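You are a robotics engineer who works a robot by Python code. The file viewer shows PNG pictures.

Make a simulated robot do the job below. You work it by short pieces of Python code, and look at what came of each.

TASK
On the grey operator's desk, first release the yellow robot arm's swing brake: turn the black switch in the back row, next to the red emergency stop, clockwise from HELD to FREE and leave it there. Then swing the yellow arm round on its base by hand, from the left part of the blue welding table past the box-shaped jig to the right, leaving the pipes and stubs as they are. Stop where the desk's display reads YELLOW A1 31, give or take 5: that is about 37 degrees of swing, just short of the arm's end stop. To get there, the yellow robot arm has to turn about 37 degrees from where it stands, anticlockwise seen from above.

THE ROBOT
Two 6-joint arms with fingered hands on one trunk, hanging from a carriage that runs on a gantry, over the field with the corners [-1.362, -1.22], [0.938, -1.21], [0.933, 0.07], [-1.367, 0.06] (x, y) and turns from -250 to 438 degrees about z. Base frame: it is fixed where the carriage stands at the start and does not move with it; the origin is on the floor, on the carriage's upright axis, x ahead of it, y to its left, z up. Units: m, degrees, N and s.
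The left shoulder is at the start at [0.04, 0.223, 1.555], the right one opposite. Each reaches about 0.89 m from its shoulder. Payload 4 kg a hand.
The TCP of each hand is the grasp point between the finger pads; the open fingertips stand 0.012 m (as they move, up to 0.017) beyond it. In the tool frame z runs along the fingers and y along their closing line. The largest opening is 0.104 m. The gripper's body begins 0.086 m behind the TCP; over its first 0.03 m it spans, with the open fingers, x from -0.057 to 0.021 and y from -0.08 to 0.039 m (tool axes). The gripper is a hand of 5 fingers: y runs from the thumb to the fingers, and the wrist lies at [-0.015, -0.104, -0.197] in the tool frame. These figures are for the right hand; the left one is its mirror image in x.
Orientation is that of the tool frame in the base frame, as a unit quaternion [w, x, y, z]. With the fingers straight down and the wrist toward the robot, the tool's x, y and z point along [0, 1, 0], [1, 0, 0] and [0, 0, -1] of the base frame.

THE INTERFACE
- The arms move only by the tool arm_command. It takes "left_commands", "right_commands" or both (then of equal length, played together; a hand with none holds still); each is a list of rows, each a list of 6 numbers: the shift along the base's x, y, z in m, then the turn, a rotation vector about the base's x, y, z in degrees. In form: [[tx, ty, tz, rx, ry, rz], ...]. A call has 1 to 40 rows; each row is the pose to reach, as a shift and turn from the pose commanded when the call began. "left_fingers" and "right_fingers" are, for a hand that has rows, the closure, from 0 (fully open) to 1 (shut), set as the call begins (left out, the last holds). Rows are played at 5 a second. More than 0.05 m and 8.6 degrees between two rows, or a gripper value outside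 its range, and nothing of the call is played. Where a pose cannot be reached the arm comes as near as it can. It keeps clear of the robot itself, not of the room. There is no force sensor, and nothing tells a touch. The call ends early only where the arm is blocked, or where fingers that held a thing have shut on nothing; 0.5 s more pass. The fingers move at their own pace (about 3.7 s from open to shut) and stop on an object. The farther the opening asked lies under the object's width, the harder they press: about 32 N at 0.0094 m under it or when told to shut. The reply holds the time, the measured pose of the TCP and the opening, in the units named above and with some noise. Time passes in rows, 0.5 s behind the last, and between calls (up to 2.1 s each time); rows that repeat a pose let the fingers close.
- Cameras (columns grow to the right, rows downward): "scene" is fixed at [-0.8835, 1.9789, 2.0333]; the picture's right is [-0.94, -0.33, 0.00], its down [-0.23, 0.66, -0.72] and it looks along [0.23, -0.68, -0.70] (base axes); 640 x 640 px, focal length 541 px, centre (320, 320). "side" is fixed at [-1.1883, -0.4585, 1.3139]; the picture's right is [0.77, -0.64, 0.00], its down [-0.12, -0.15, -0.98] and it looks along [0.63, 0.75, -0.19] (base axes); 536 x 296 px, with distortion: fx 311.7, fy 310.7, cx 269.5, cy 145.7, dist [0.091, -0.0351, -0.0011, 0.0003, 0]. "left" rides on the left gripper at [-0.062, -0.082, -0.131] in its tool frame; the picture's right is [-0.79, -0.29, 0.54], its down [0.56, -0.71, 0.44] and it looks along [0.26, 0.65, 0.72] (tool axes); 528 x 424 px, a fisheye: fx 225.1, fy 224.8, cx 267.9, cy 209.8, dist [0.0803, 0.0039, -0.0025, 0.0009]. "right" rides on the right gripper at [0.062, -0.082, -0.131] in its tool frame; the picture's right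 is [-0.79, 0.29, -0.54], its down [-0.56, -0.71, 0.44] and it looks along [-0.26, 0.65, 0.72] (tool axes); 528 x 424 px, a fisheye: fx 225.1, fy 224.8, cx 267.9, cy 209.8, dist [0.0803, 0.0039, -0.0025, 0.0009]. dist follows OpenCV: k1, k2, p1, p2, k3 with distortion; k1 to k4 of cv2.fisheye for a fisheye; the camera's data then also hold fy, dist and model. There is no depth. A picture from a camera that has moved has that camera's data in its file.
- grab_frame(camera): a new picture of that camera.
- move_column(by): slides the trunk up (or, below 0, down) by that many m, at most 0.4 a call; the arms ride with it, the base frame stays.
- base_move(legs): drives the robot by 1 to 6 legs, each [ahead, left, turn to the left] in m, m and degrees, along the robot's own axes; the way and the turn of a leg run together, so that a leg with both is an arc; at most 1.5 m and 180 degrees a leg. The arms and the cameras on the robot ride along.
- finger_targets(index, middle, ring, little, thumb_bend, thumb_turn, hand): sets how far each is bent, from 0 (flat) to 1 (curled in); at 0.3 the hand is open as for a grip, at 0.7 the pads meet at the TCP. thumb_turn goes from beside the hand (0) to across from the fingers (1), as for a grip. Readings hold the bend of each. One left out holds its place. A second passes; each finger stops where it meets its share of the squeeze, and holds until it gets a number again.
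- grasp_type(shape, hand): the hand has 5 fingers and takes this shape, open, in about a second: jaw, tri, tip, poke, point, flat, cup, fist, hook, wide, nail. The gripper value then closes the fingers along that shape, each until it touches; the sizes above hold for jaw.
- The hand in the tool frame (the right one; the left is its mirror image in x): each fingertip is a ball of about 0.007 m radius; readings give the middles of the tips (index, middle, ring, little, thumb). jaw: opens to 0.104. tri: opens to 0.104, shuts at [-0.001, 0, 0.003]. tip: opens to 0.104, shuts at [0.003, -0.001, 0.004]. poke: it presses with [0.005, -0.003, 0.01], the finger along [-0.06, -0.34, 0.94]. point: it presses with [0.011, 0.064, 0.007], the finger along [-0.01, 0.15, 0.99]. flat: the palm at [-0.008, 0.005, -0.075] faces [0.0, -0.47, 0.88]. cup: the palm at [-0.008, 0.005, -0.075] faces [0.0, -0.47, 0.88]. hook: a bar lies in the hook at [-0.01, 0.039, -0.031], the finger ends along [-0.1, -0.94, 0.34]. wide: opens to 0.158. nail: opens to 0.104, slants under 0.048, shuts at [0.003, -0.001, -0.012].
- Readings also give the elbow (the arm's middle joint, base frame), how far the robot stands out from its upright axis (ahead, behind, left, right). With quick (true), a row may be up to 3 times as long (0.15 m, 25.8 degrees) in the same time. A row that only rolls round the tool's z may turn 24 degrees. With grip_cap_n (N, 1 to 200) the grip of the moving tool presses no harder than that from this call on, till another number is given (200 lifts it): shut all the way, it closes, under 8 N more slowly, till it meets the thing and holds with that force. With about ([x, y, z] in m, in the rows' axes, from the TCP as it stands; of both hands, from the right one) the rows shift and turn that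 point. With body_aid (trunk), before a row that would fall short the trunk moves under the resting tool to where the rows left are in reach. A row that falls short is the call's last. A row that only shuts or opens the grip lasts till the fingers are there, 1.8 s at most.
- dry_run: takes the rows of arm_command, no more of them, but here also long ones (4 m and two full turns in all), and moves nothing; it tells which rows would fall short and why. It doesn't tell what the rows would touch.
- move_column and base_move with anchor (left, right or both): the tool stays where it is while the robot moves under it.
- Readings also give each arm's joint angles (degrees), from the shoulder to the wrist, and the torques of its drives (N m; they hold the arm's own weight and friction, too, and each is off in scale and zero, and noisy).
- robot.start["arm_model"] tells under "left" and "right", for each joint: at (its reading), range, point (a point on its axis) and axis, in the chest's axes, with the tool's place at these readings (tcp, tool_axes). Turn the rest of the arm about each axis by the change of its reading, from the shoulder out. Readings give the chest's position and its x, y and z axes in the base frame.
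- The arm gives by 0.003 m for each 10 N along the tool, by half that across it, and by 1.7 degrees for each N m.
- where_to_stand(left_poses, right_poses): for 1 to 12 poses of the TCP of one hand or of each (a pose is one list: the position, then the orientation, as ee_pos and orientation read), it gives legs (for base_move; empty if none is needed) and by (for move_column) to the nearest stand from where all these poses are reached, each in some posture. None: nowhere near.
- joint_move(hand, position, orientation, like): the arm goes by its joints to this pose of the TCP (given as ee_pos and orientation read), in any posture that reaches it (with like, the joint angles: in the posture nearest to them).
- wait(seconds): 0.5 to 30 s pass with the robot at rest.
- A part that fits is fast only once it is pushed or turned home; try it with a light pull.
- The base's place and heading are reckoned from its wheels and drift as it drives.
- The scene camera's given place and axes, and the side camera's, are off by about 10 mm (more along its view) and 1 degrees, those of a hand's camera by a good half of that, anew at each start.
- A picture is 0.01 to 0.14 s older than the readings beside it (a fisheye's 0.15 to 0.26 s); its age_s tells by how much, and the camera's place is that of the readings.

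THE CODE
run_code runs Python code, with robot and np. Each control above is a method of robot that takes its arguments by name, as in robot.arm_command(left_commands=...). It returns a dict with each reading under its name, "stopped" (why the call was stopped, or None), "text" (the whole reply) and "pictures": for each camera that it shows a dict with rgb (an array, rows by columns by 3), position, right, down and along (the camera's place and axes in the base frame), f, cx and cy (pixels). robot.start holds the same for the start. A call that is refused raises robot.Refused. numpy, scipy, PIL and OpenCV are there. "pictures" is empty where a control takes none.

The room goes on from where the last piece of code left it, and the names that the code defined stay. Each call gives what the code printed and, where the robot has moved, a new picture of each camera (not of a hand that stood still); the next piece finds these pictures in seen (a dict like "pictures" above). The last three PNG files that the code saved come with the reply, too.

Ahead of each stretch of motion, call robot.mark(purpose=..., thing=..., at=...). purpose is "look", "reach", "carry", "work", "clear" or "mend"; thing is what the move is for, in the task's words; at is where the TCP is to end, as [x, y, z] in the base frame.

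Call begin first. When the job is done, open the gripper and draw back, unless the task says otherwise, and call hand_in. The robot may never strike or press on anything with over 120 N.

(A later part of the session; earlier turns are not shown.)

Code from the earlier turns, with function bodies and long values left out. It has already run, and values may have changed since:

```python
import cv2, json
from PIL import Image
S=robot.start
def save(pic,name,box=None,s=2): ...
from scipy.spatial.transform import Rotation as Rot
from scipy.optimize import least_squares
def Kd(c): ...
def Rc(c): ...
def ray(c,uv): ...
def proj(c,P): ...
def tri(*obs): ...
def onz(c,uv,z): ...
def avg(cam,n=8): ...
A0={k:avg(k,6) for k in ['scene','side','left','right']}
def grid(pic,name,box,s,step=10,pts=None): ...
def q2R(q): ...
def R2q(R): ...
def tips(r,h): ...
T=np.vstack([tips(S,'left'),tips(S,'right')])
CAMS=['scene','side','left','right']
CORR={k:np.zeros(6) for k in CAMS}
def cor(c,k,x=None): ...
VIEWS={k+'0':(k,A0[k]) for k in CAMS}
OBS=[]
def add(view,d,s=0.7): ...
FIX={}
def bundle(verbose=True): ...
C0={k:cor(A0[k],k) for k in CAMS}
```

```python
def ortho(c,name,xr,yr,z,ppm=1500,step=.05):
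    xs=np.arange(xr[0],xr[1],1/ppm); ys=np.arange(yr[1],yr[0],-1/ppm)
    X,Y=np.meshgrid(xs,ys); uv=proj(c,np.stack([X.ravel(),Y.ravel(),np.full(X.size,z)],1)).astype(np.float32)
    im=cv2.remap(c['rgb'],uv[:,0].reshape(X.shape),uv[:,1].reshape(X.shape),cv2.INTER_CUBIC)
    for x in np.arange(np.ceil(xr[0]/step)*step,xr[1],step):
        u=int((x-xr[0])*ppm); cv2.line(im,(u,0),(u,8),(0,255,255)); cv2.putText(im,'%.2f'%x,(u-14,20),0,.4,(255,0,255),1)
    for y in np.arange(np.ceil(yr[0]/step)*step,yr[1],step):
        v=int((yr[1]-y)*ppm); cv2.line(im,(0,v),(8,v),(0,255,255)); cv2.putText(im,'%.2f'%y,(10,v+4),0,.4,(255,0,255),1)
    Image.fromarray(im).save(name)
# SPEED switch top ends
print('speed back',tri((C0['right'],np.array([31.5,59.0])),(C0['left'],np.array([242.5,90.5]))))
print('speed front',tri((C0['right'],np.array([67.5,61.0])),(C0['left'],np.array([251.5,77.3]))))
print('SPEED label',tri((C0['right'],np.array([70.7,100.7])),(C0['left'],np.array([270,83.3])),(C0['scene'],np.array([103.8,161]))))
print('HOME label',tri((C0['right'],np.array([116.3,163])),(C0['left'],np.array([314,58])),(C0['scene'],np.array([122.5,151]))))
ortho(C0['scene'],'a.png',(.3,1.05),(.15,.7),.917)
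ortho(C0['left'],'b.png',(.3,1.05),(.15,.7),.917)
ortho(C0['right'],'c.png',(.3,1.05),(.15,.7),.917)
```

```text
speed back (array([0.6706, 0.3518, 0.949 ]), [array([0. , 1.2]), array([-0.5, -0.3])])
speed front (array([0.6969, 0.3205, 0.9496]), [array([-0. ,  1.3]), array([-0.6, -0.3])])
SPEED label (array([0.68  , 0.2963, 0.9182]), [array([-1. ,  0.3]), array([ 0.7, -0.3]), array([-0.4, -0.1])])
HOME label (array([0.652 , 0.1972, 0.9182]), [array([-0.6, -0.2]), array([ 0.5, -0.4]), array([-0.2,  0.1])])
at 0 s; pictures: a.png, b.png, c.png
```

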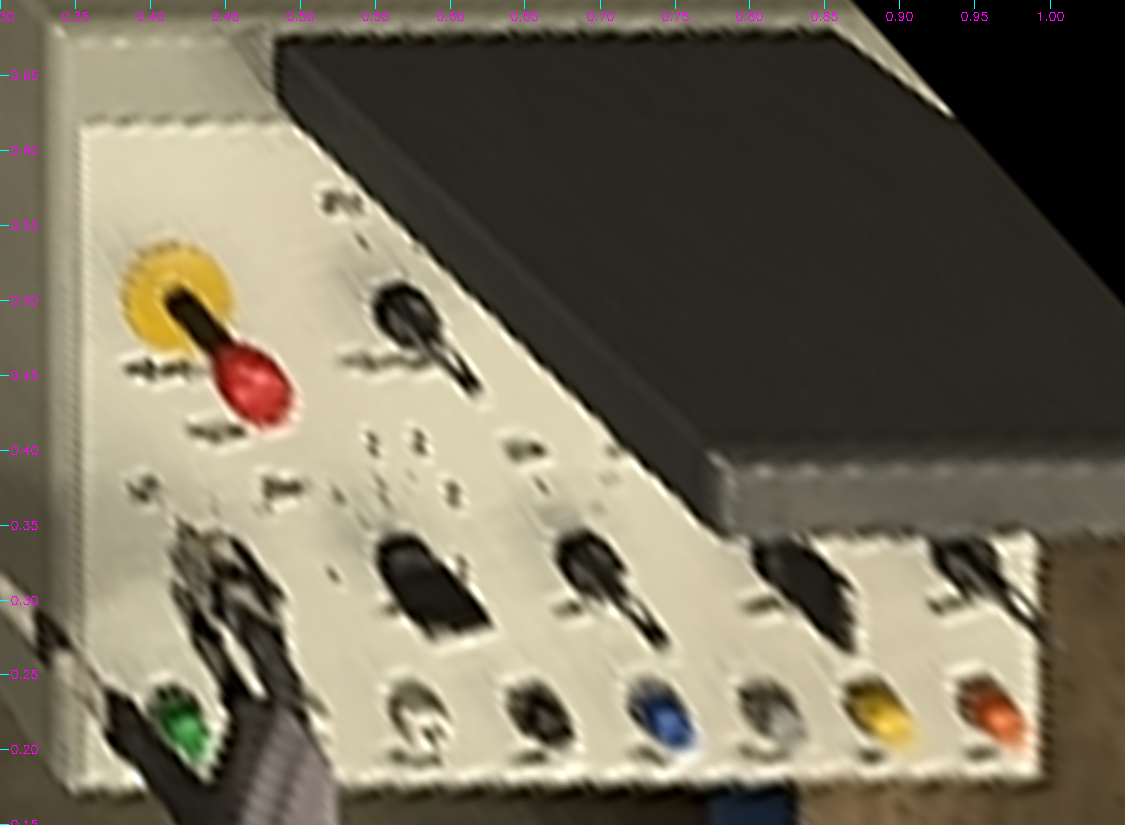

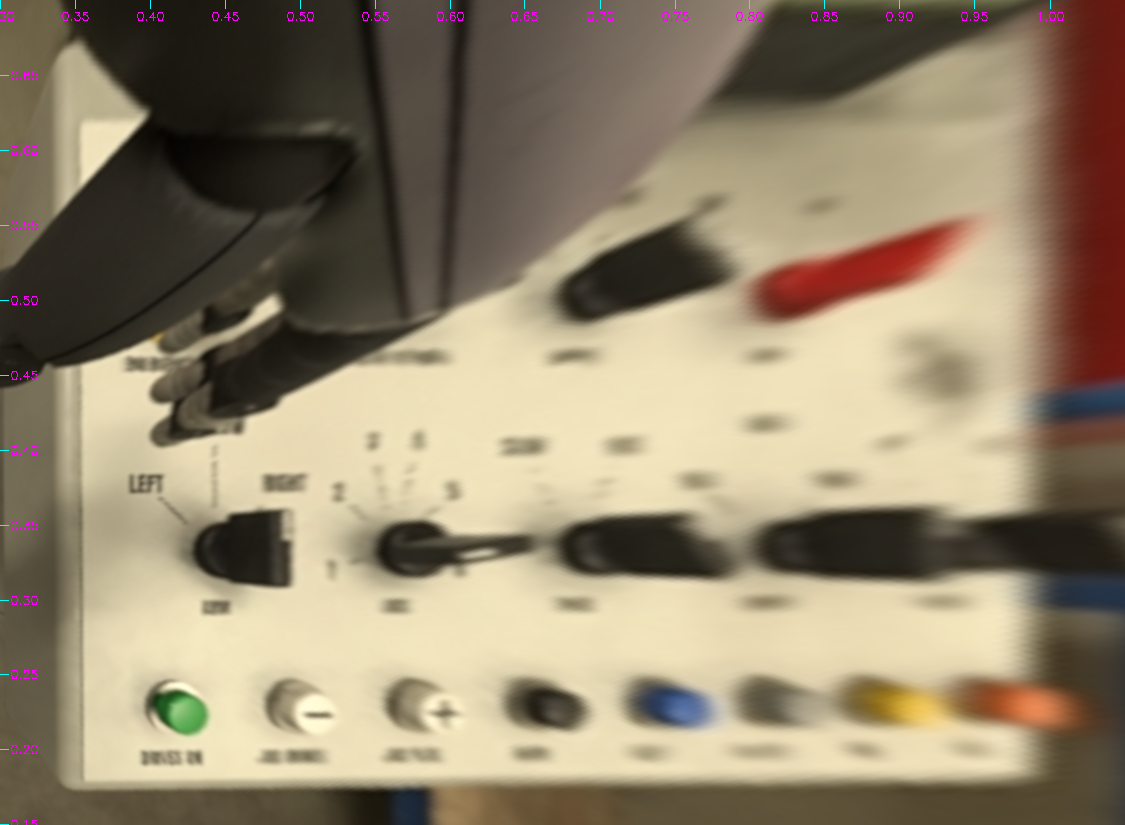

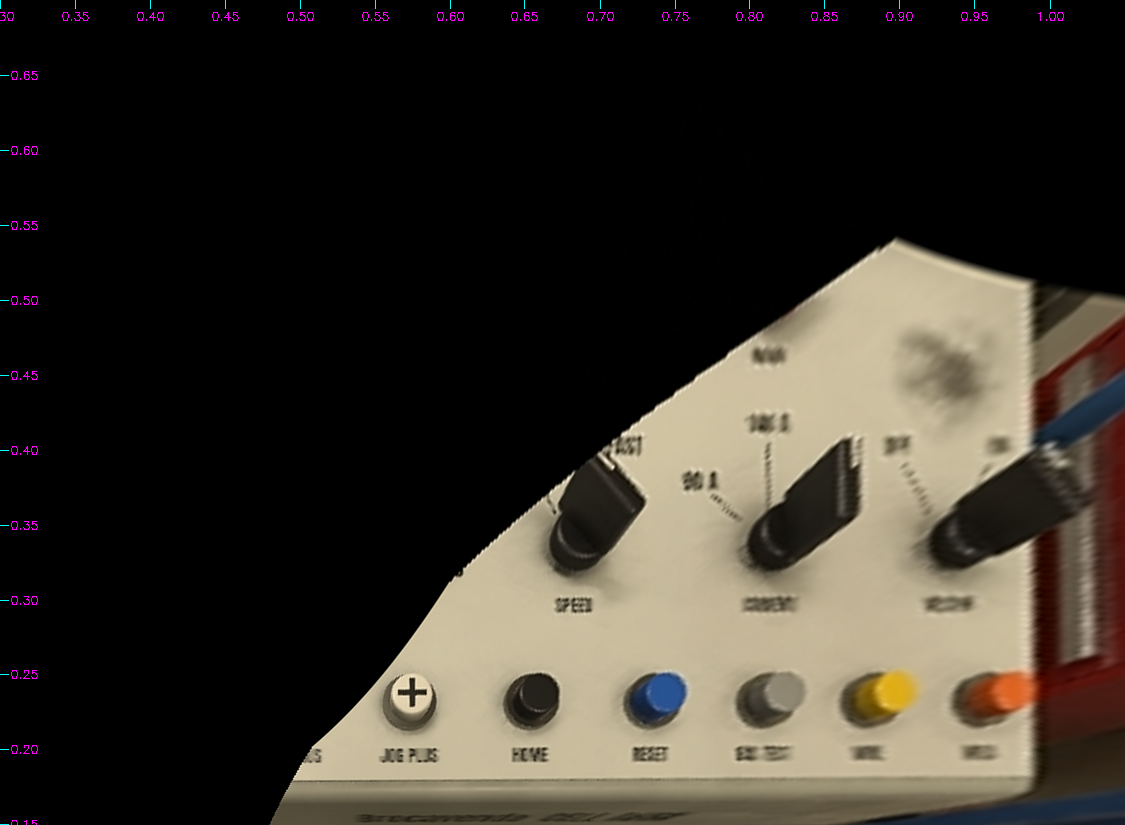

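```python
from scipy.interpolate import PchipInterpolator
from scipy.spatial.transform import Slerp
RD=Rot.from_matrix(np.array([[0,1,0],[1,0,0],[0,0,-1.]]).T)
def yaw(a): return Rot.from_euler('z',a,degrees=True)*RD
def path(p0,R0,wps,R1,n):
    pts=np.vstack([p0]+list(wps)); d=np.r_[0,np.cumsum(np.linalg.norm(np.diff(pts,axis=0),axis=1)+1e-9)]; d/=d[-1]
    f=PchipInterpolator(d,pts); rv=np.degrees((R1*R0.inv()).as_rotvec())
    t=np.arange(1,n+1)/n; s=t*t*(3-2*t)
    return [list(map(float,np.r_[f(a)-p0,rv*a])) for a in s]
pL=np.array(S['left_ee_pos']); RL=q2R(S['left_orientation'])
SW=np.array([0.563,0.502,0.943])
rows=path(pL,RL,[[0.42,0.44,1.03],[0.563,0.502,1.0]],yaw(30),12)
rows+= [list(SW-pL)+[0,0,a] for a in (30,15,0,-15,-30,-36)]+[list(SW-pL+[0,0,.06])+[0,0,-30]]
print(robot.dry_run(left_commands=rows)['text'])
for nm,a,b in [('motor top',(421.5,552),(95,225)),('motor cap',(416,494),(111,252)),('stub',(465.7,302.5),(131,274.5)),('conn',(502,294),(80.5,114))]:
    print(nm,tri((C0['scene'],np.array(a)),(C0['side'],np.array(b))))
print(proj(C0['scene'],[[-1.1883,-0.4585,1.3139],[-1.1883,-0.4585,0]]))
print('blade top',onz(C0['scene'],(96,180.6),.95),onz(C0['scene'],(97.9,188),.926))
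```

```text
left hand would fall short: row 16, 17, 18, 19 (row 16: the arm is stretched; short by 0.001 m and 7.0 degrees; another posture of the arm reaches the last pose; with body_aid the robot looks for a place from which the rows are in reach)
left fingertips at the last pose, as now bent (base frame): [[0.609, 0.464, 1.0], [0.62, 0.482, 0.999], [0.631, 0.5, 1.003], [0.639, 0.523, 1.021], [0.513, 0.532, 1.001]]
motor top (array([-0.9137,  1.3531,  0.5918]), [array([-4.2, -2.1]), array([-2.6,  0.6])])
motor cap (array([-0.8782,  1.1544,  0.5126]), [array([0., 0.]), array([ 0.1, -0. ])])
stub (array([-0.9237,  0.5213,  0.7364]), [array([7.1, 3. ]), array([ 9. , -3.9])])
conn (array([-0.9648,  0.9945,  1.2082]), [array([-1. , -0.4]), array([-0.6,  0. ])])
[[604.39351849  42.4421634 ]
 [520.92128154 297.03744804]]
blade top [0.57077363 0.48677842 0.95      ] [0.56185928 0.49935052 0.926     ]
at 0 s; pictures: scene, side
```

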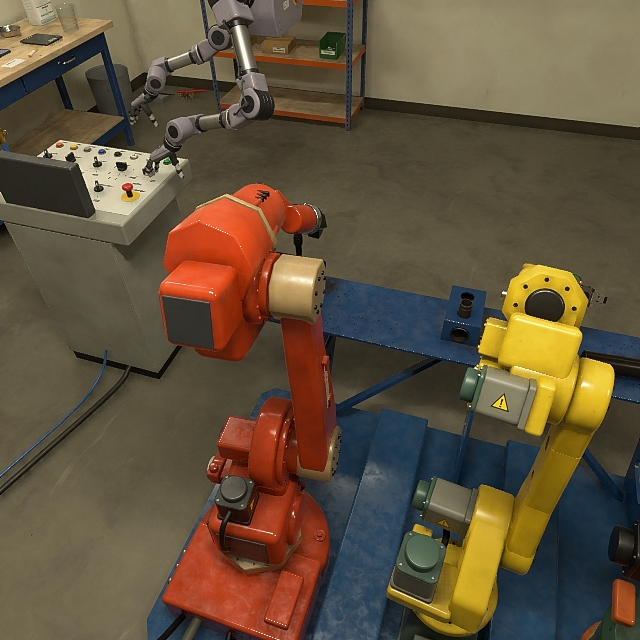

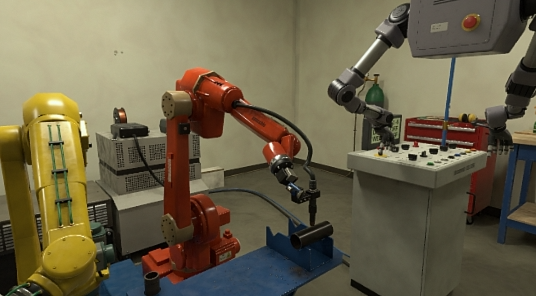

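```python
AM=S['arm_model']
def fk(h,q,full=False):
    m=AM[h]; R=np.eye(3); t=np.zeros(3); pts=[]
    for i in range(7):
        p=np.array(m['point'][i]); pts.append(R@p+t)
        a=np.array(m['axis'][i])
        if np.linalg.norm(a)<.5: continue
        Ri=Rot.from_rotvec(a/np.linalg.norm(a)*np.radians(q[i]-m['at'][i])).as_matrix()
        t=t+R@(p-Ri@p); R=R@Ri
    P=R@np.array(m['tcp'])+t; Rt=R@np.array(m['tool_axes']).T
    return (P,Rt,np.array(pts)) if full else (P,Rt)
IDX=[0,1,3,4,5,6]
def ik(h,P,Rw,q0,chest,head):
    Rz=Rot.from_euler('z',head,degrees=True)
    Pc=Rz.inv().apply(np.array(P)-chest); Rcq=(Rz.inv()*Rw).as_matrix()
    rg=np.array(AM[h]['range'])[IDX]
    def f(x):
        q=np.zeros(7); q[IDX]=x; p,R=fk(h,q)
        return np.r_[(p-Pc)*5,Rot.from_matrix(R@Rcq.T).as_rotvec()]
    s=least_squares(f,np.clip(np.array(q0,float)[IDX],rg[:,0]+.01,rg[:,1]-.01),bounds=(rg[:,0],rg[:,1]),max_nfev=60)
    q=np.zeros(7); q[IDX]=s.x
    return q,np.linalg.norm(s.fun),Rz.apply(fk(h,q,True)[2])+chest
np.set_printoptions(suppress=True,precision=4,linewidth=160)
for ch,hd in [([0,0,1.555],0),([0.1,0,1.555],0),([0.2,0.0,1.555],0),([0.25,0.04,1.555],0),([0,0,1.47],0)]:
    print(ch,hd); q=S['left_joint angles']
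    for z,a in [(1.0,30),(.943,30),(.943,0),(.943,-20),(.943,-35),(1.03,-30)]:
        q,e,pts=ik('left',[.563,.502,z],yaw(a),q,np.array(ch),hd); print('  ',z,a,q.round(0),round(e,3),pts[3].round(2))
print(robot.where_to_stand(left_poses=[list(SW)+R2q(yaw(a)) for a in (30,0,-36)])['text'])
```

```text
[0, 0, 1.555] 0
   1.0 30 [ 20.  20.   0.  58.   2. -46.  27.] 0.0 [0.18 0.34 1.26]
   0.943 30 [ 26.  17.   0.  38.  -1. -31.  27.] 0.0 [0.21 0.33 1.27]
   0.943 0 [ 32.  23.   0.  33.  43. -35. -35.] 0.0 [0.23 0.36 1.3 ]
   0.943 -20 [ 40.  26.   0.  20.  60. -42. -70.] 0.061 [0.26 0.37 1.34]
   0.943 -35 [ 41.  27.   0.  20.  62. -50. -84.] 0.137 [0.26 0.38 1.34]
   1.03 -30 [ 32.  31.   0.  47.  58. -62. -60.] 0.0 [0.22 0.4  1.32]
[0.1, 0, 1.555] 0
   1.0 30 [ -1.  26.   0.  82.   5. -50.  35.] 0.0 [0.16 0.37 1.24]
   0.943 30 [  3.  22.   0.  69.   2. -40.  34.] 0.0 [0.18 0.35 1.24]
   0.943 0 [  3.  29.   0.  69.  40. -39. -16.] 0.0 [0.19 0.39 1.26]
   0.943 -20 [  9.  33.   0.  62.  62. -47. -50.] 0.0 [0.21 0.41 1.27]
   0.943 -35 [ 16.  33.   0.  51.  70. -57. -72.] 0.0 [0.25 0.41 1.29]
   1.03 -30 [  4.  42.   0.  79.  67. -57. -46.] 0.0 [0.19 0.45 1.3 ]
[0.2, 0.0, 1.555] 0
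   1.0 30 [-22.  33.   0.  97.   4. -46.  49.] 0.0 [0.16 0.41 1.28]
   0.943 30 [-17.  27.   0.  84.   1. -38.  44.] 0.0 [0.18 0.38 1.25]
   0.943 0 [-17.  35.   0.  85.  40. -32.  -5.] 0.0 [0.19 0.42 1.28]
   0.943 -20 [-14.  41.   0.  81.  68. -38. -42.] 0.0 [0.21 0.45 1.29]
   0.943 -35 [ -9.  42.   0.  75.  80. -48. -64.] 0.0 [0.23 0.45 1.3 ]
   1.03 -30 [-22.  57.   0.  96.  79. -39. -39.] 0.0 [0.2  0.51 1.37]
[0.25, 0.04, 1.555] 0
   1.0 30 [-31.  31.   0. 105.  -4. -46.  55.] 0.0 [0.16 0.44 1.29]
   0.943 30 [-26.  24.   0.  93.  -7. -38.  51.] 0.0 [0.18 0.4  1.26]
   0.943 0 [-28.  33.   0.  94.  29. -29.   5.] 0.0 [0.18 0.45 1.29]
   0.943 -20 [-26.  40.   0.  93.  59. -32. -32.] 0.0 [0.2  0.48 1.3 ]
   0.943 -35 [-22.  43.   0.  89.  76. -41. -56.] 0.0 [0.22 0.5  1.31]
   1.03 -30 [-38.  61.   0. 108.  68. -27. -25.] 0.0 [0.21 0.56 1.41]
[0, 0, 1.47] 0
   1.0 30 [ 18.  24.   0.  76.   6. -62.  28.] 0.0 [0.16 0.36 1.18]
   0.943 30 [ 19.  21.   0.  65.   4. -51.  28.] 0.0 [0.17 0.35 1.18]
   0.943 0 [ 20.  27.   0.  64.  35. -51. -15.] 0.0 [0.17 0.38 1.19]
   0.943 -20 [ 26.  30.   0.  55.  52. -57. -45.] 0.0 [0.2  0.4  1.22]
   0.943 -35 [ 36.  31.   0.  40.  59. -64. -69.] 0.0 [0.24 0.4  1.25]
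   1.03 -30 [ 27.  36.   0.  68.  58. -71. -45.] 0.0 [0.19 0.43 1.24]
legs: [[0.0763, 0.0633, 0.0]]
by: -0.2
at 0 s; pictures: scene, side
```

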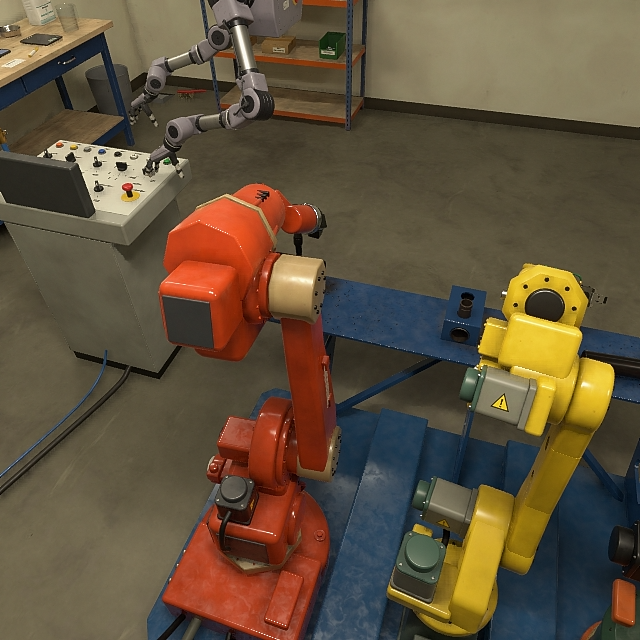

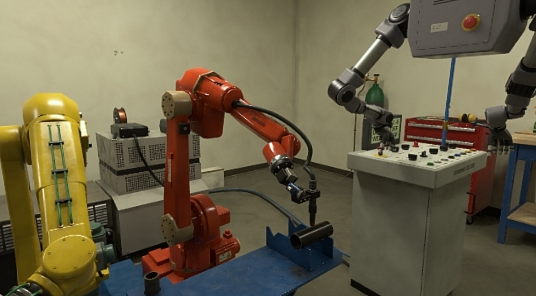

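```python
def brief(r,hs=('left',)):
    print('t',r['t'],'stopped',r['stopped'],'base',r['robot x, y, heading'],'chest',r['chest position'])
    for h in hs:
        print(h,r[h+'_ee_pos'],np.degrees((q2R(r[h+'_orientation'])*RD.inv()).as_rotvec()).round(1),'open',r[h+'_opening'],'q',r[h+'_joint angles'],'tau',r[h+'_joint torques'])
robot.mark(purpose='reach',thing='black swing brake switch',at=[0.563,0.502,0.943])
r=robot.base_move(legs=[[0.12,0,0]]); brief(r)
r=robot.grasp_type(shape='tri',hand='left'); brief(r)
pL=np.array(r['left_ee_pos']); RL=q2R(r['left_orientation'])
rows=path(pL,RL,[[0.48,0.435,1.015],[0.563,0.502,0.99]],yaw(30),11)
r=robot.arm_command(left_commands=rows,left_fingers=0.5); brief(r); print(r['text'])
r1=r; A1={k:avg(k,5) for k in ['scene','side','left']}
grid(cor(A1['left'],'left'),'a.png',(160,140,400,360),5,20,np.vstack([tips(r,'left'),[.563,.502,.95]]))
grid(cor(A1['scene'],'scene'),'b.png',(60,130,170,220),9,10,np.vstack([tips(r,'left'),[.563,.502,.95]]))
grid(cor(A1['side'],'side'),'c.png',(350,105,450,175),10,10,np.vstack([tips(r,'left'),[.563,.502,.95]]))
```

```text
t 1.5 stopped None base [0.1187, 0.0005, -0.1] chest [0.1194, -0.0, 1.5543]
left [0.415, 0.401, 0.9813] [ 0.  -0.2  0. ] open 0.1037 q [-34.5, 28.7, 0.0, 108.7, 14.9, -35.9, 15.3] tau [-0.06, 5.36, 0.48, 6.5, -0.78, 0.72, 0.05]
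t 2.4 stopped None base [0.1192, 0.0005, -0.1] chest [0.1198, -0.0, 1.5543]
left [0.4154, 0.401, 0.9813] [ 0.1 -0.1  0.1] open 0.1038 q [-34.5, 28.7, 0.0, 108.7, 14.8, -35.9, 15.3] tau [-0.62, 5.43, 0.23, 6.6, -0.78, 0.69, 0.07]
t 5.2 stopped None base [0.1192, 0.0005, -0.1] chest [0.1198, -0.0, 1.5543]
left [0.5618, 0.5002, 0.9891] [ 0.  -0.2 29.6] open 0.0514 q [-4.7, 26.3, 0.0, 83.9, 5.1, -47.9, 37.1] tau [7.1, 7.66, 0.37, 6.84, -1.04, 0.67, 0.09]
t: 5.2
left_ee_pos: [0.5618, 0.5002, 0.9891]
left_orientation: [0.001, 0.503, 0.865, 0.001]
left_opening: 0.0514
left_shape: tri
left_bend: [0.5, 0.5, 0.95, 0.96, 0.51, 1.0]
left_fingertips: [[-0.0087, 0.0328, 0.004], [0.0093, 0.0328, 0.0043], [0.0257, -0.0073, -0.0551], [0.0418, -0.0108, -0.0615], [-0.0006, -0.0342, 0.0031]]
left_joint angles: [-4.7, 26.3, 0.0, 83.9, 5.1, -47.9, 37.1]
left_joint torques: [7.1, 7.66, 0.37, 6.84, -1.04, 0.67, 0.09]
left_elbow: [0.1625, 0.3753, 1.2452]
right_ee_pos: [0.7407, 0.0394, 0.981]
right_orientation: [-0.001, 0.707, 0.707, 0.0]
right_opening: 0.104
right_shape: jaw
right_bend: [0.3, 0.3, 0.3, 0.3, 0.3, 0.98]
right_fingertips: [[0.0108, 0.0579, 0.0028], [-0.0095, 0.0594, 0.0043], [-0.0311, 0.059, -0.0004], [-0.0541, 0.0554, -0.0178], [-0.0006, -0.0591, 0.0011]]
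right_joint angles: [38.1, -18.0, 0.0, 32.3, 149.5, 37.5, -154.6]
right_joint torques: [17.49, -5.21, 1.5, 6.94, 0.77, -0.62, 0.01]
right_elbow: [0.3859, -0.1183, 1.3173]
left joints allow a turn about the tool's z of: [110.0, -130.0]
trunk travel left (down, up): [-0.728, 0.072]
robot x, y, heading: [0.1192, 0.0005, -0.1]
stands out: [0.697, 0.094, 0.566, 0.293]
chest position: [0.1198, -0.0, 1.5543]
chest axes: [[1.0, 0.0, 0.0], [0.0, 1.0, -0.0001], [0.0, 0.0001, 1.0]]
at 5 s; pictures: scene, right, left, side, a.png, b.png, c.png
```

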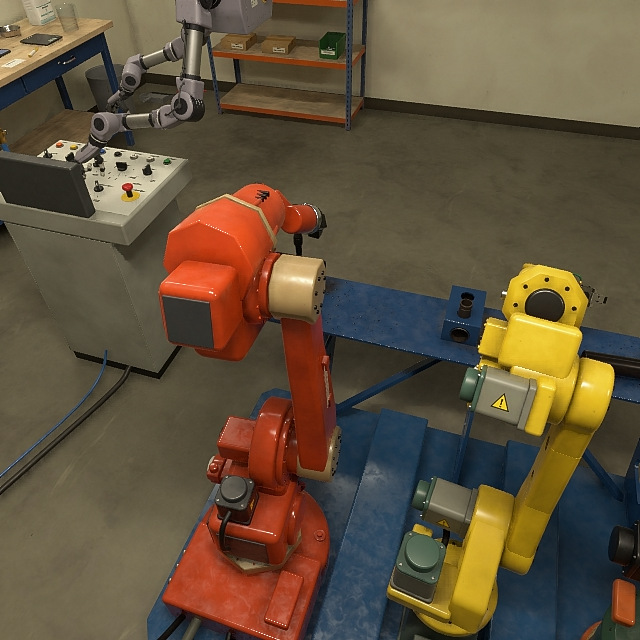

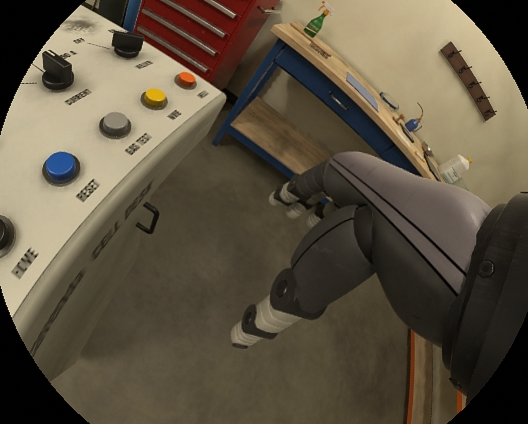

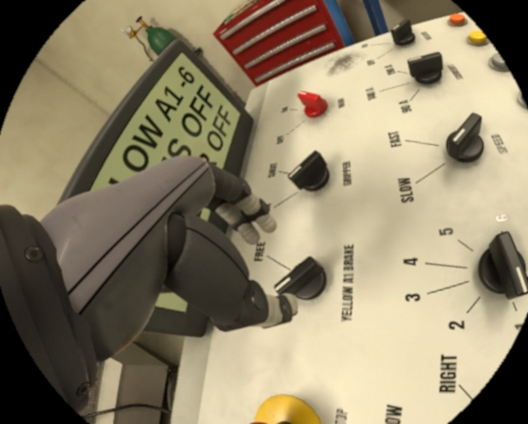

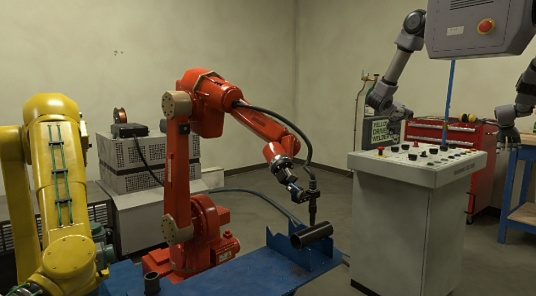

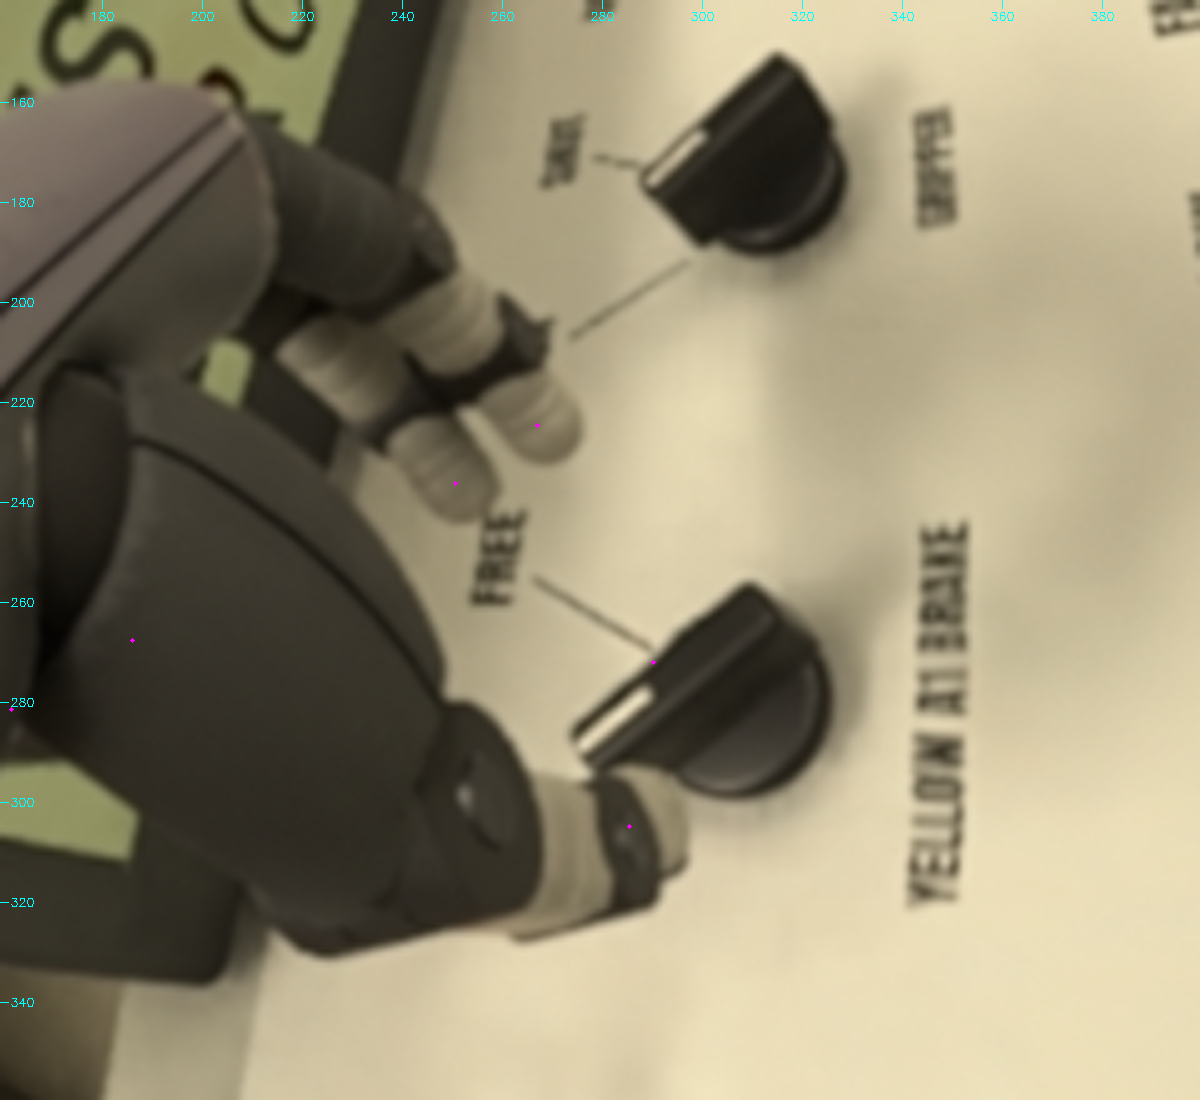

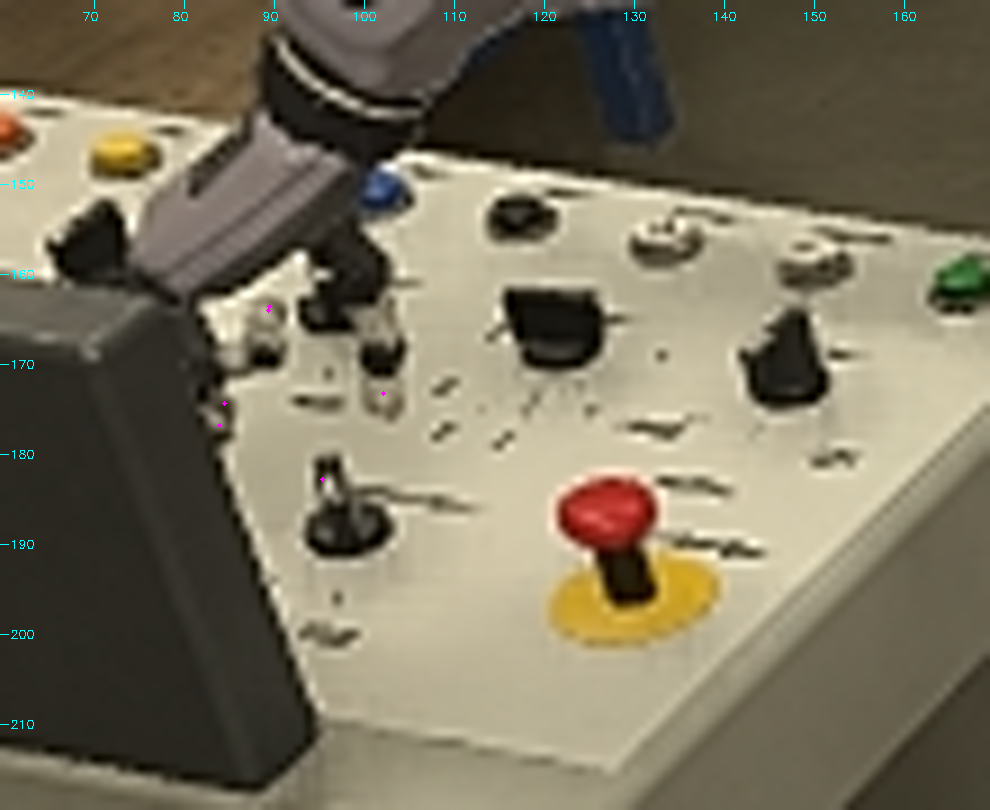

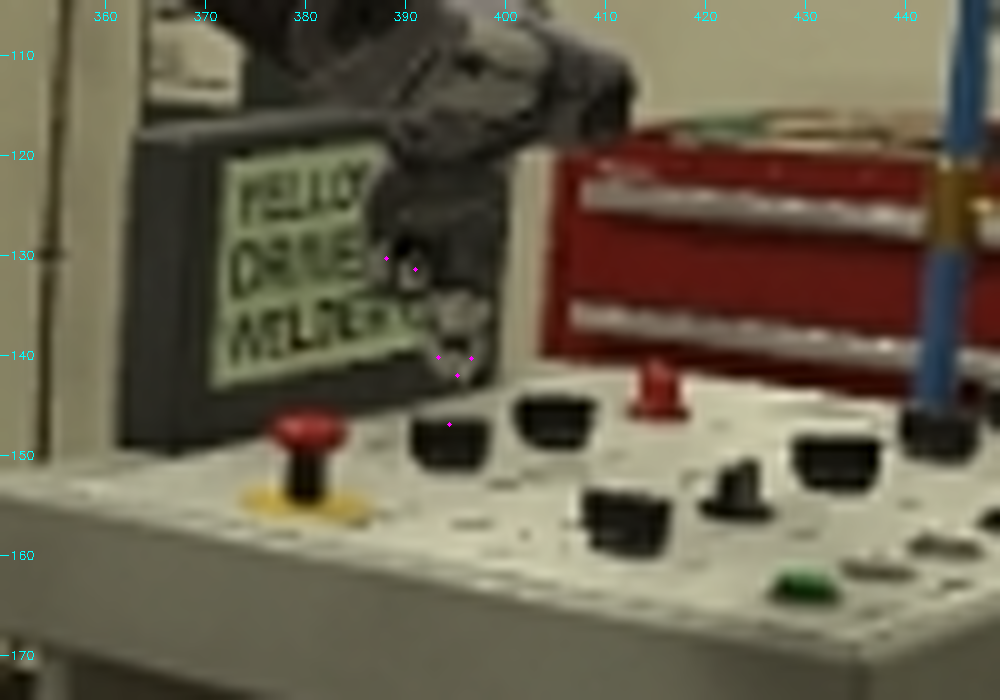

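```python
c=cor(A1['left'],'left')
def P(X,Y,box=(160,140),s=5): return (box[0]+X/s-.5,box[1]+Y/s-.5)
for z in (.948,.95,.952):
    a=onz(c,P(580,750),z); b=onz(c,P(762,598),z); print(a,b,(a+b)/2,np.linalg.norm(a-b),np.degrees(np.arctan2(*(a-b)[1::-1])))
a=onz(c,P(533,578),.918); b=onz(c,P(650,650),.918); print('free line',a,b,np.degrees(np.arctan2(*(a-b)[1::-1])))
print('thick',np.linalg.norm(onz(c,P(748,583),.95)-onz(c,P(778,615),.95)))
print(tri((c,np.array(P(672,674))),(C0['side'],np.array([394.5,146.5])),(C0['scene'],np.array([96,182.3]))))
ortho(c,'a.png',(.45,.72),(.38,.62),.918,4000,.02)
ortho(c,'b.png',(.5,.63),(.44,.56),.95,6000,.01)
```

```text
[0.5471 0.5161 0.948 ] [0.5748 0.4832 0.948 ] [0.561  0.4996 0.948 ] 0.04306707708300892 130.1429257669061
[0.5468 0.5148 0.95  ] [0.5743 0.4823 0.95  ] [0.5606 0.4985 0.95  ] 0.04257624145830746 130.14292576690602
[0.5466 0.5135 0.952 ] [0.5737 0.4814 0.952 ] [0.5601 0.4975 0.952 ] 0.04208540583360581 130.14292576690596
free line [0.5895 0.5538 0.918 ] [0.5727 0.521  0.918 ] 62.89253136922965
thick 0.008414056674278754
(array([0.5607, 0.4993, 0.9519]), [array([-2.3, -0.1]), array([0.2, 0.2]), array([ 0.1, -0.2])])
at 5 s; pictures: a.png, b.png
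```

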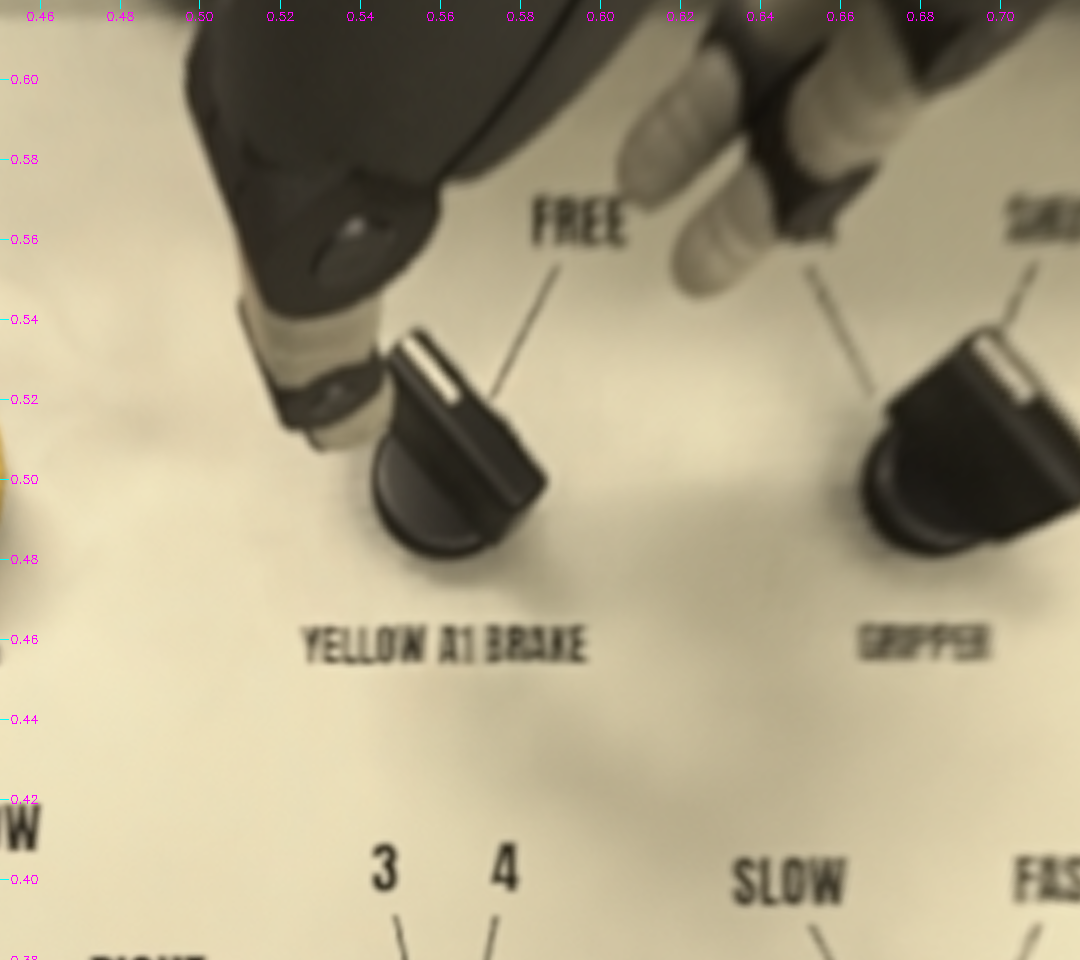

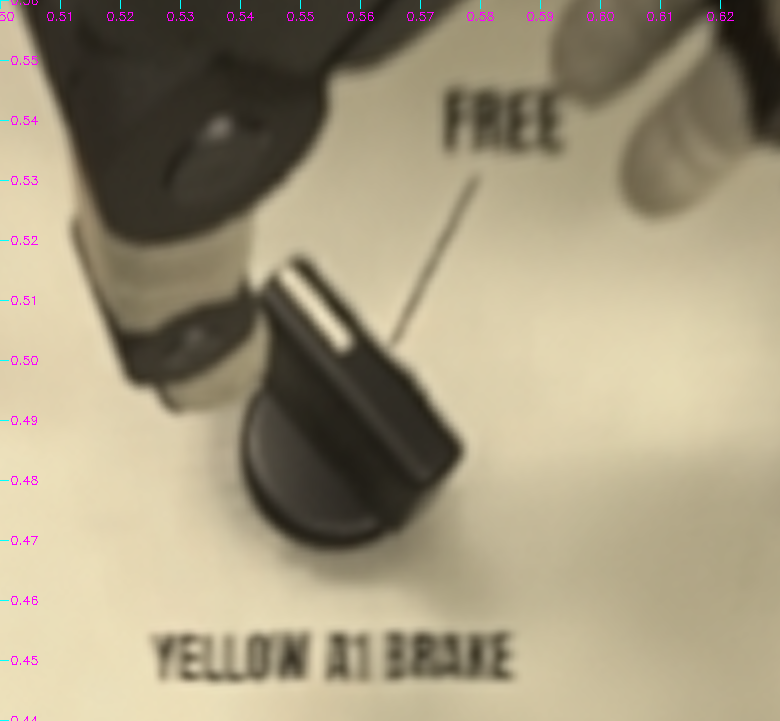

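```python
cmdP=np.array([0.563,0.502,0.99]); cmdR=yaw(30)
pL=np.array(r1['left_ee_pos']); RL=q2R(r1['left_orientation'])
SW=np.array([0.561,0.499,0.9435])
rows=path(pL,RL,[SW],yaw(40),6)
test=rows+[list(SW-pL)+[0,0,a-29.6] for a in (20,0,-20,-30,-42)]
d=robot.dry_run(left_commands=test)['text']; print(d)
if 'fall short' not in d:
    robot.mark(purpose='reach',thing='black swing brake switch',at=SW.tolist())
    r=robot.arm_command(left_commands=rows,left_fingers=0.7); brief(r)
    r=robot.arm_command(left_commands=[[0,0,0,0,0,0]],left_fingers=1.0,grip_cap_n=25); brief(r); print(r['left_fingertips'])
    r2=r; A2={k:avg(k,3) for k in ['left']}
    grid(cor(A2['left'],'left'),'a.png',(180,170,380,350),5,20,np.vstack([tips(r,'left'),[.561,.499,.95]]))
```

```text
every row is in reach
left fingertips at the last pose, as now bent (base frame): [[0.58, 0.471, 0.94], [0.593, 0.485, 0.94], [0.573, 0.524, 0.999], [0.582, 0.538, 1.005], [0.536, 0.522, 0.941]]
t 6.9 stopped None base [0.1192, 0.0005, -0.1] chest [0.1199, -0.0001, 1.5543]
left [0.563, 0.4991, 0.9431] [ 0.1  0.1 40.3] open 0.0327 q [-0.4, 20.5, 0.0, 71.7, -7.2, -44.2, 49.4] tau [7.26, 7.23, 0.44, 6.96, -0.97, 0.44, 0.11]
t 9.0 stopped None base [0.1192, 0.0005, -0.1] chest [0.1199, -0.0002, 1.5534]
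left [0.5618, 0.5009, 0.9439] [ 0.2  0.  40.2] open 0.0043 q [-0.5, 20.6, 0.0, 71.8, -7.2, -44.1, 49.4] tau [6.07, 6.24, 0.5, 6.53, -0.82, 0.18, 0.04]
[[-0.006, 0.0082, 0.0031], [0.0097, 0.0076, 0.0035], [0.026, -0.0068, -0.0613], [0.042, -0.0095, -0.0667], [0.0003, -0.0128, 0.0016]]
at 9 s; pictures: scene, left, side, a.png
```

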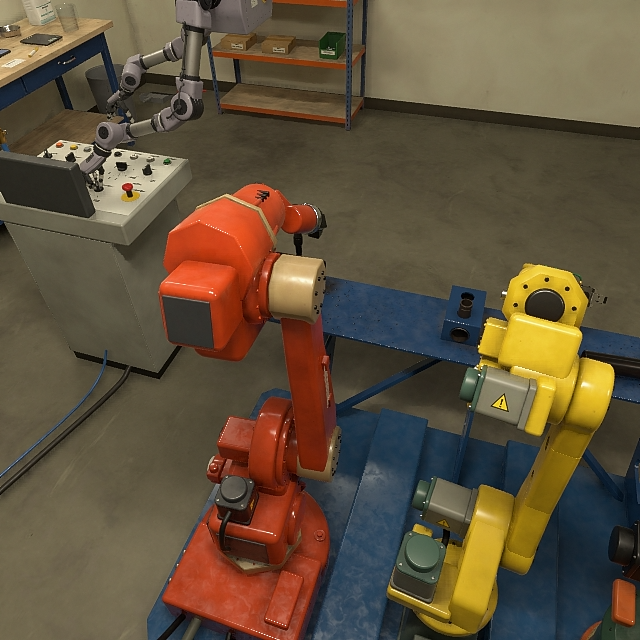

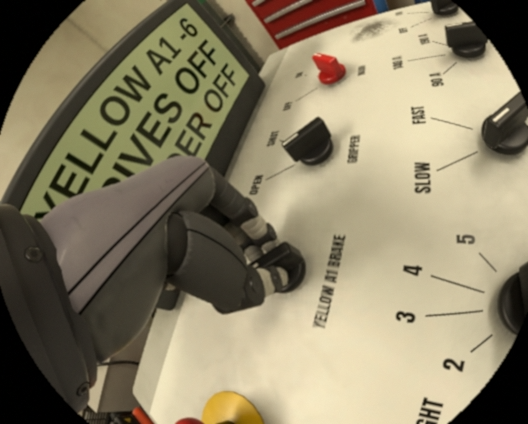

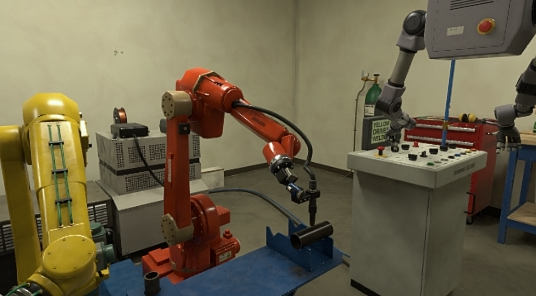

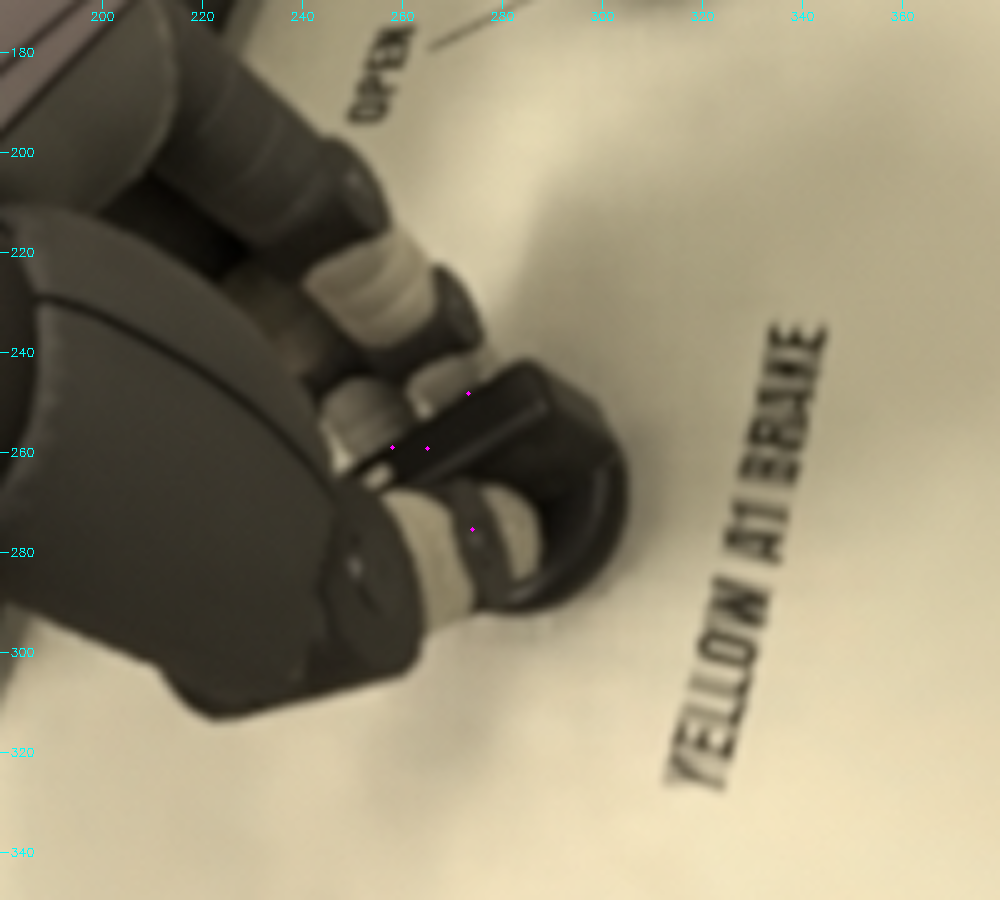

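```python
robot.mark(purpose='work',thing='black swing brake switch',at=SW.tolist())
n=12; t=np.arange(1,n+1)/n; s=.5*t+.5*t*t*(3-2*t)
r=robot.arm_command(left_commands=[[0,0,0,0,0,float(-76*a)] for a in s],about=[-0.0015,-0.0015,0]); brief(r); print(r['left_fingertips'])
r3=r; A3={k:avg(k,3) for k in ['left']}
c=cor(A3['left'],'left')
grid(c,'a.png',(180,170,380,350),5,20,np.vstack([tips(r,'left'),[.561,.499,.95]]))
ortho(c,'b.png',(.5,.63),(.44,.56),.95,6000,.01)
```

```text
t 11.8 stopped None base [0.1192, 0.0005, -0.1] chest [0.12, -0.0001, 1.5533]
left [0.5631, 0.4974, 0.9442] [  0.1  -0.1 -35.6] open 0.0035 q [10.1, 34.8, 0.0, 59.1, 71.3, -56.2, -68.8] tau [8.51, 9.75, 0.44, 5.58, 0.34, -0.55, 0.21]
[[-0.006, 0.0082, 0.0031], [0.0099, 0.0069, 0.0042], [0.027, -0.0046, -0.0657], [0.0424, -0.0073, -0.0696], [-0.0009, -0.0124, 0.0033]]
at 12 s; pictures: scene, left, side, a.png, b.png
```

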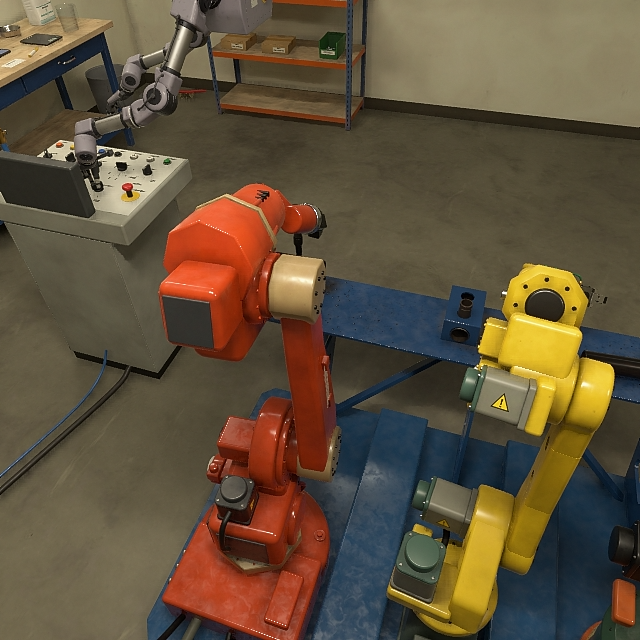

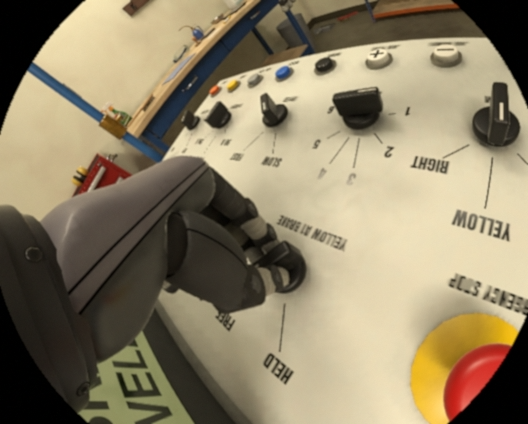

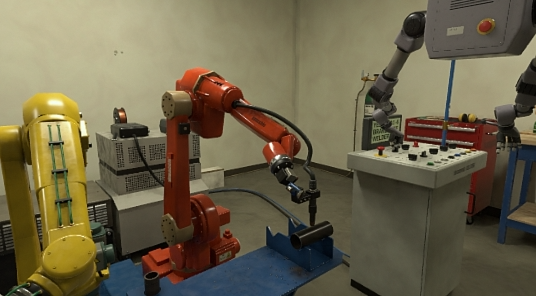

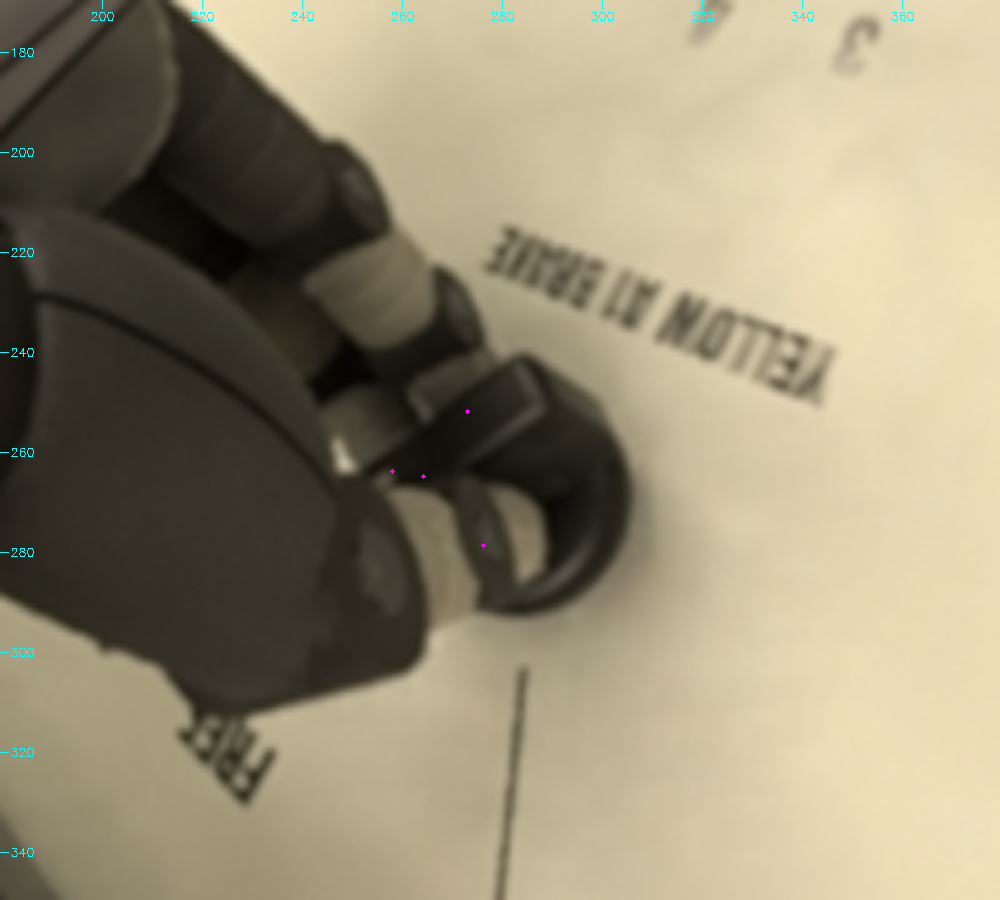

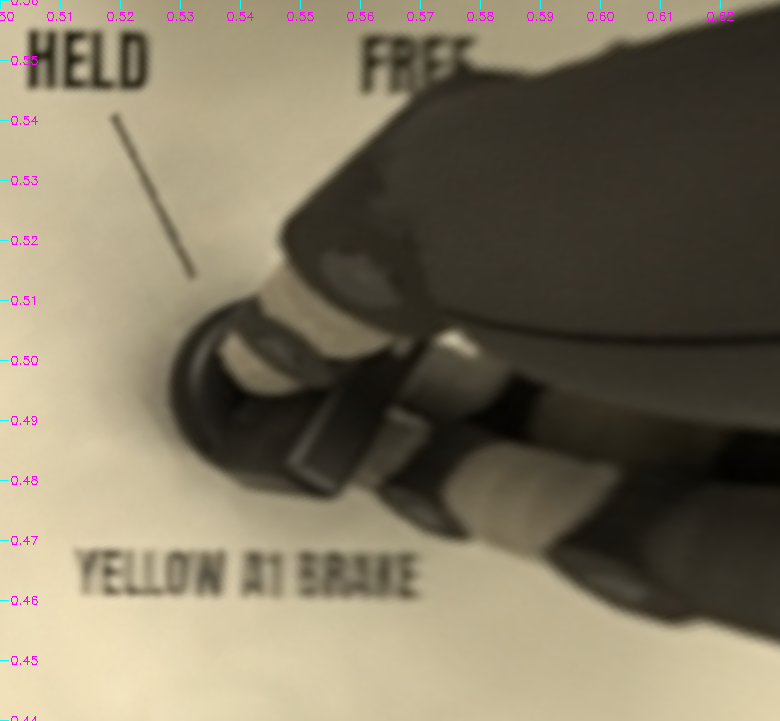

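```python
grid(A0['scene'],'a.png',(430,250,640,400),6,10)
grid(A0['scene'],'b.png',(220,170,380,350),6,10)
grid(A0['side'],'c.png',(90,130,360,296),5,10)
```

```text
at 12 s; pictures: a.png, b.png, c.png
```

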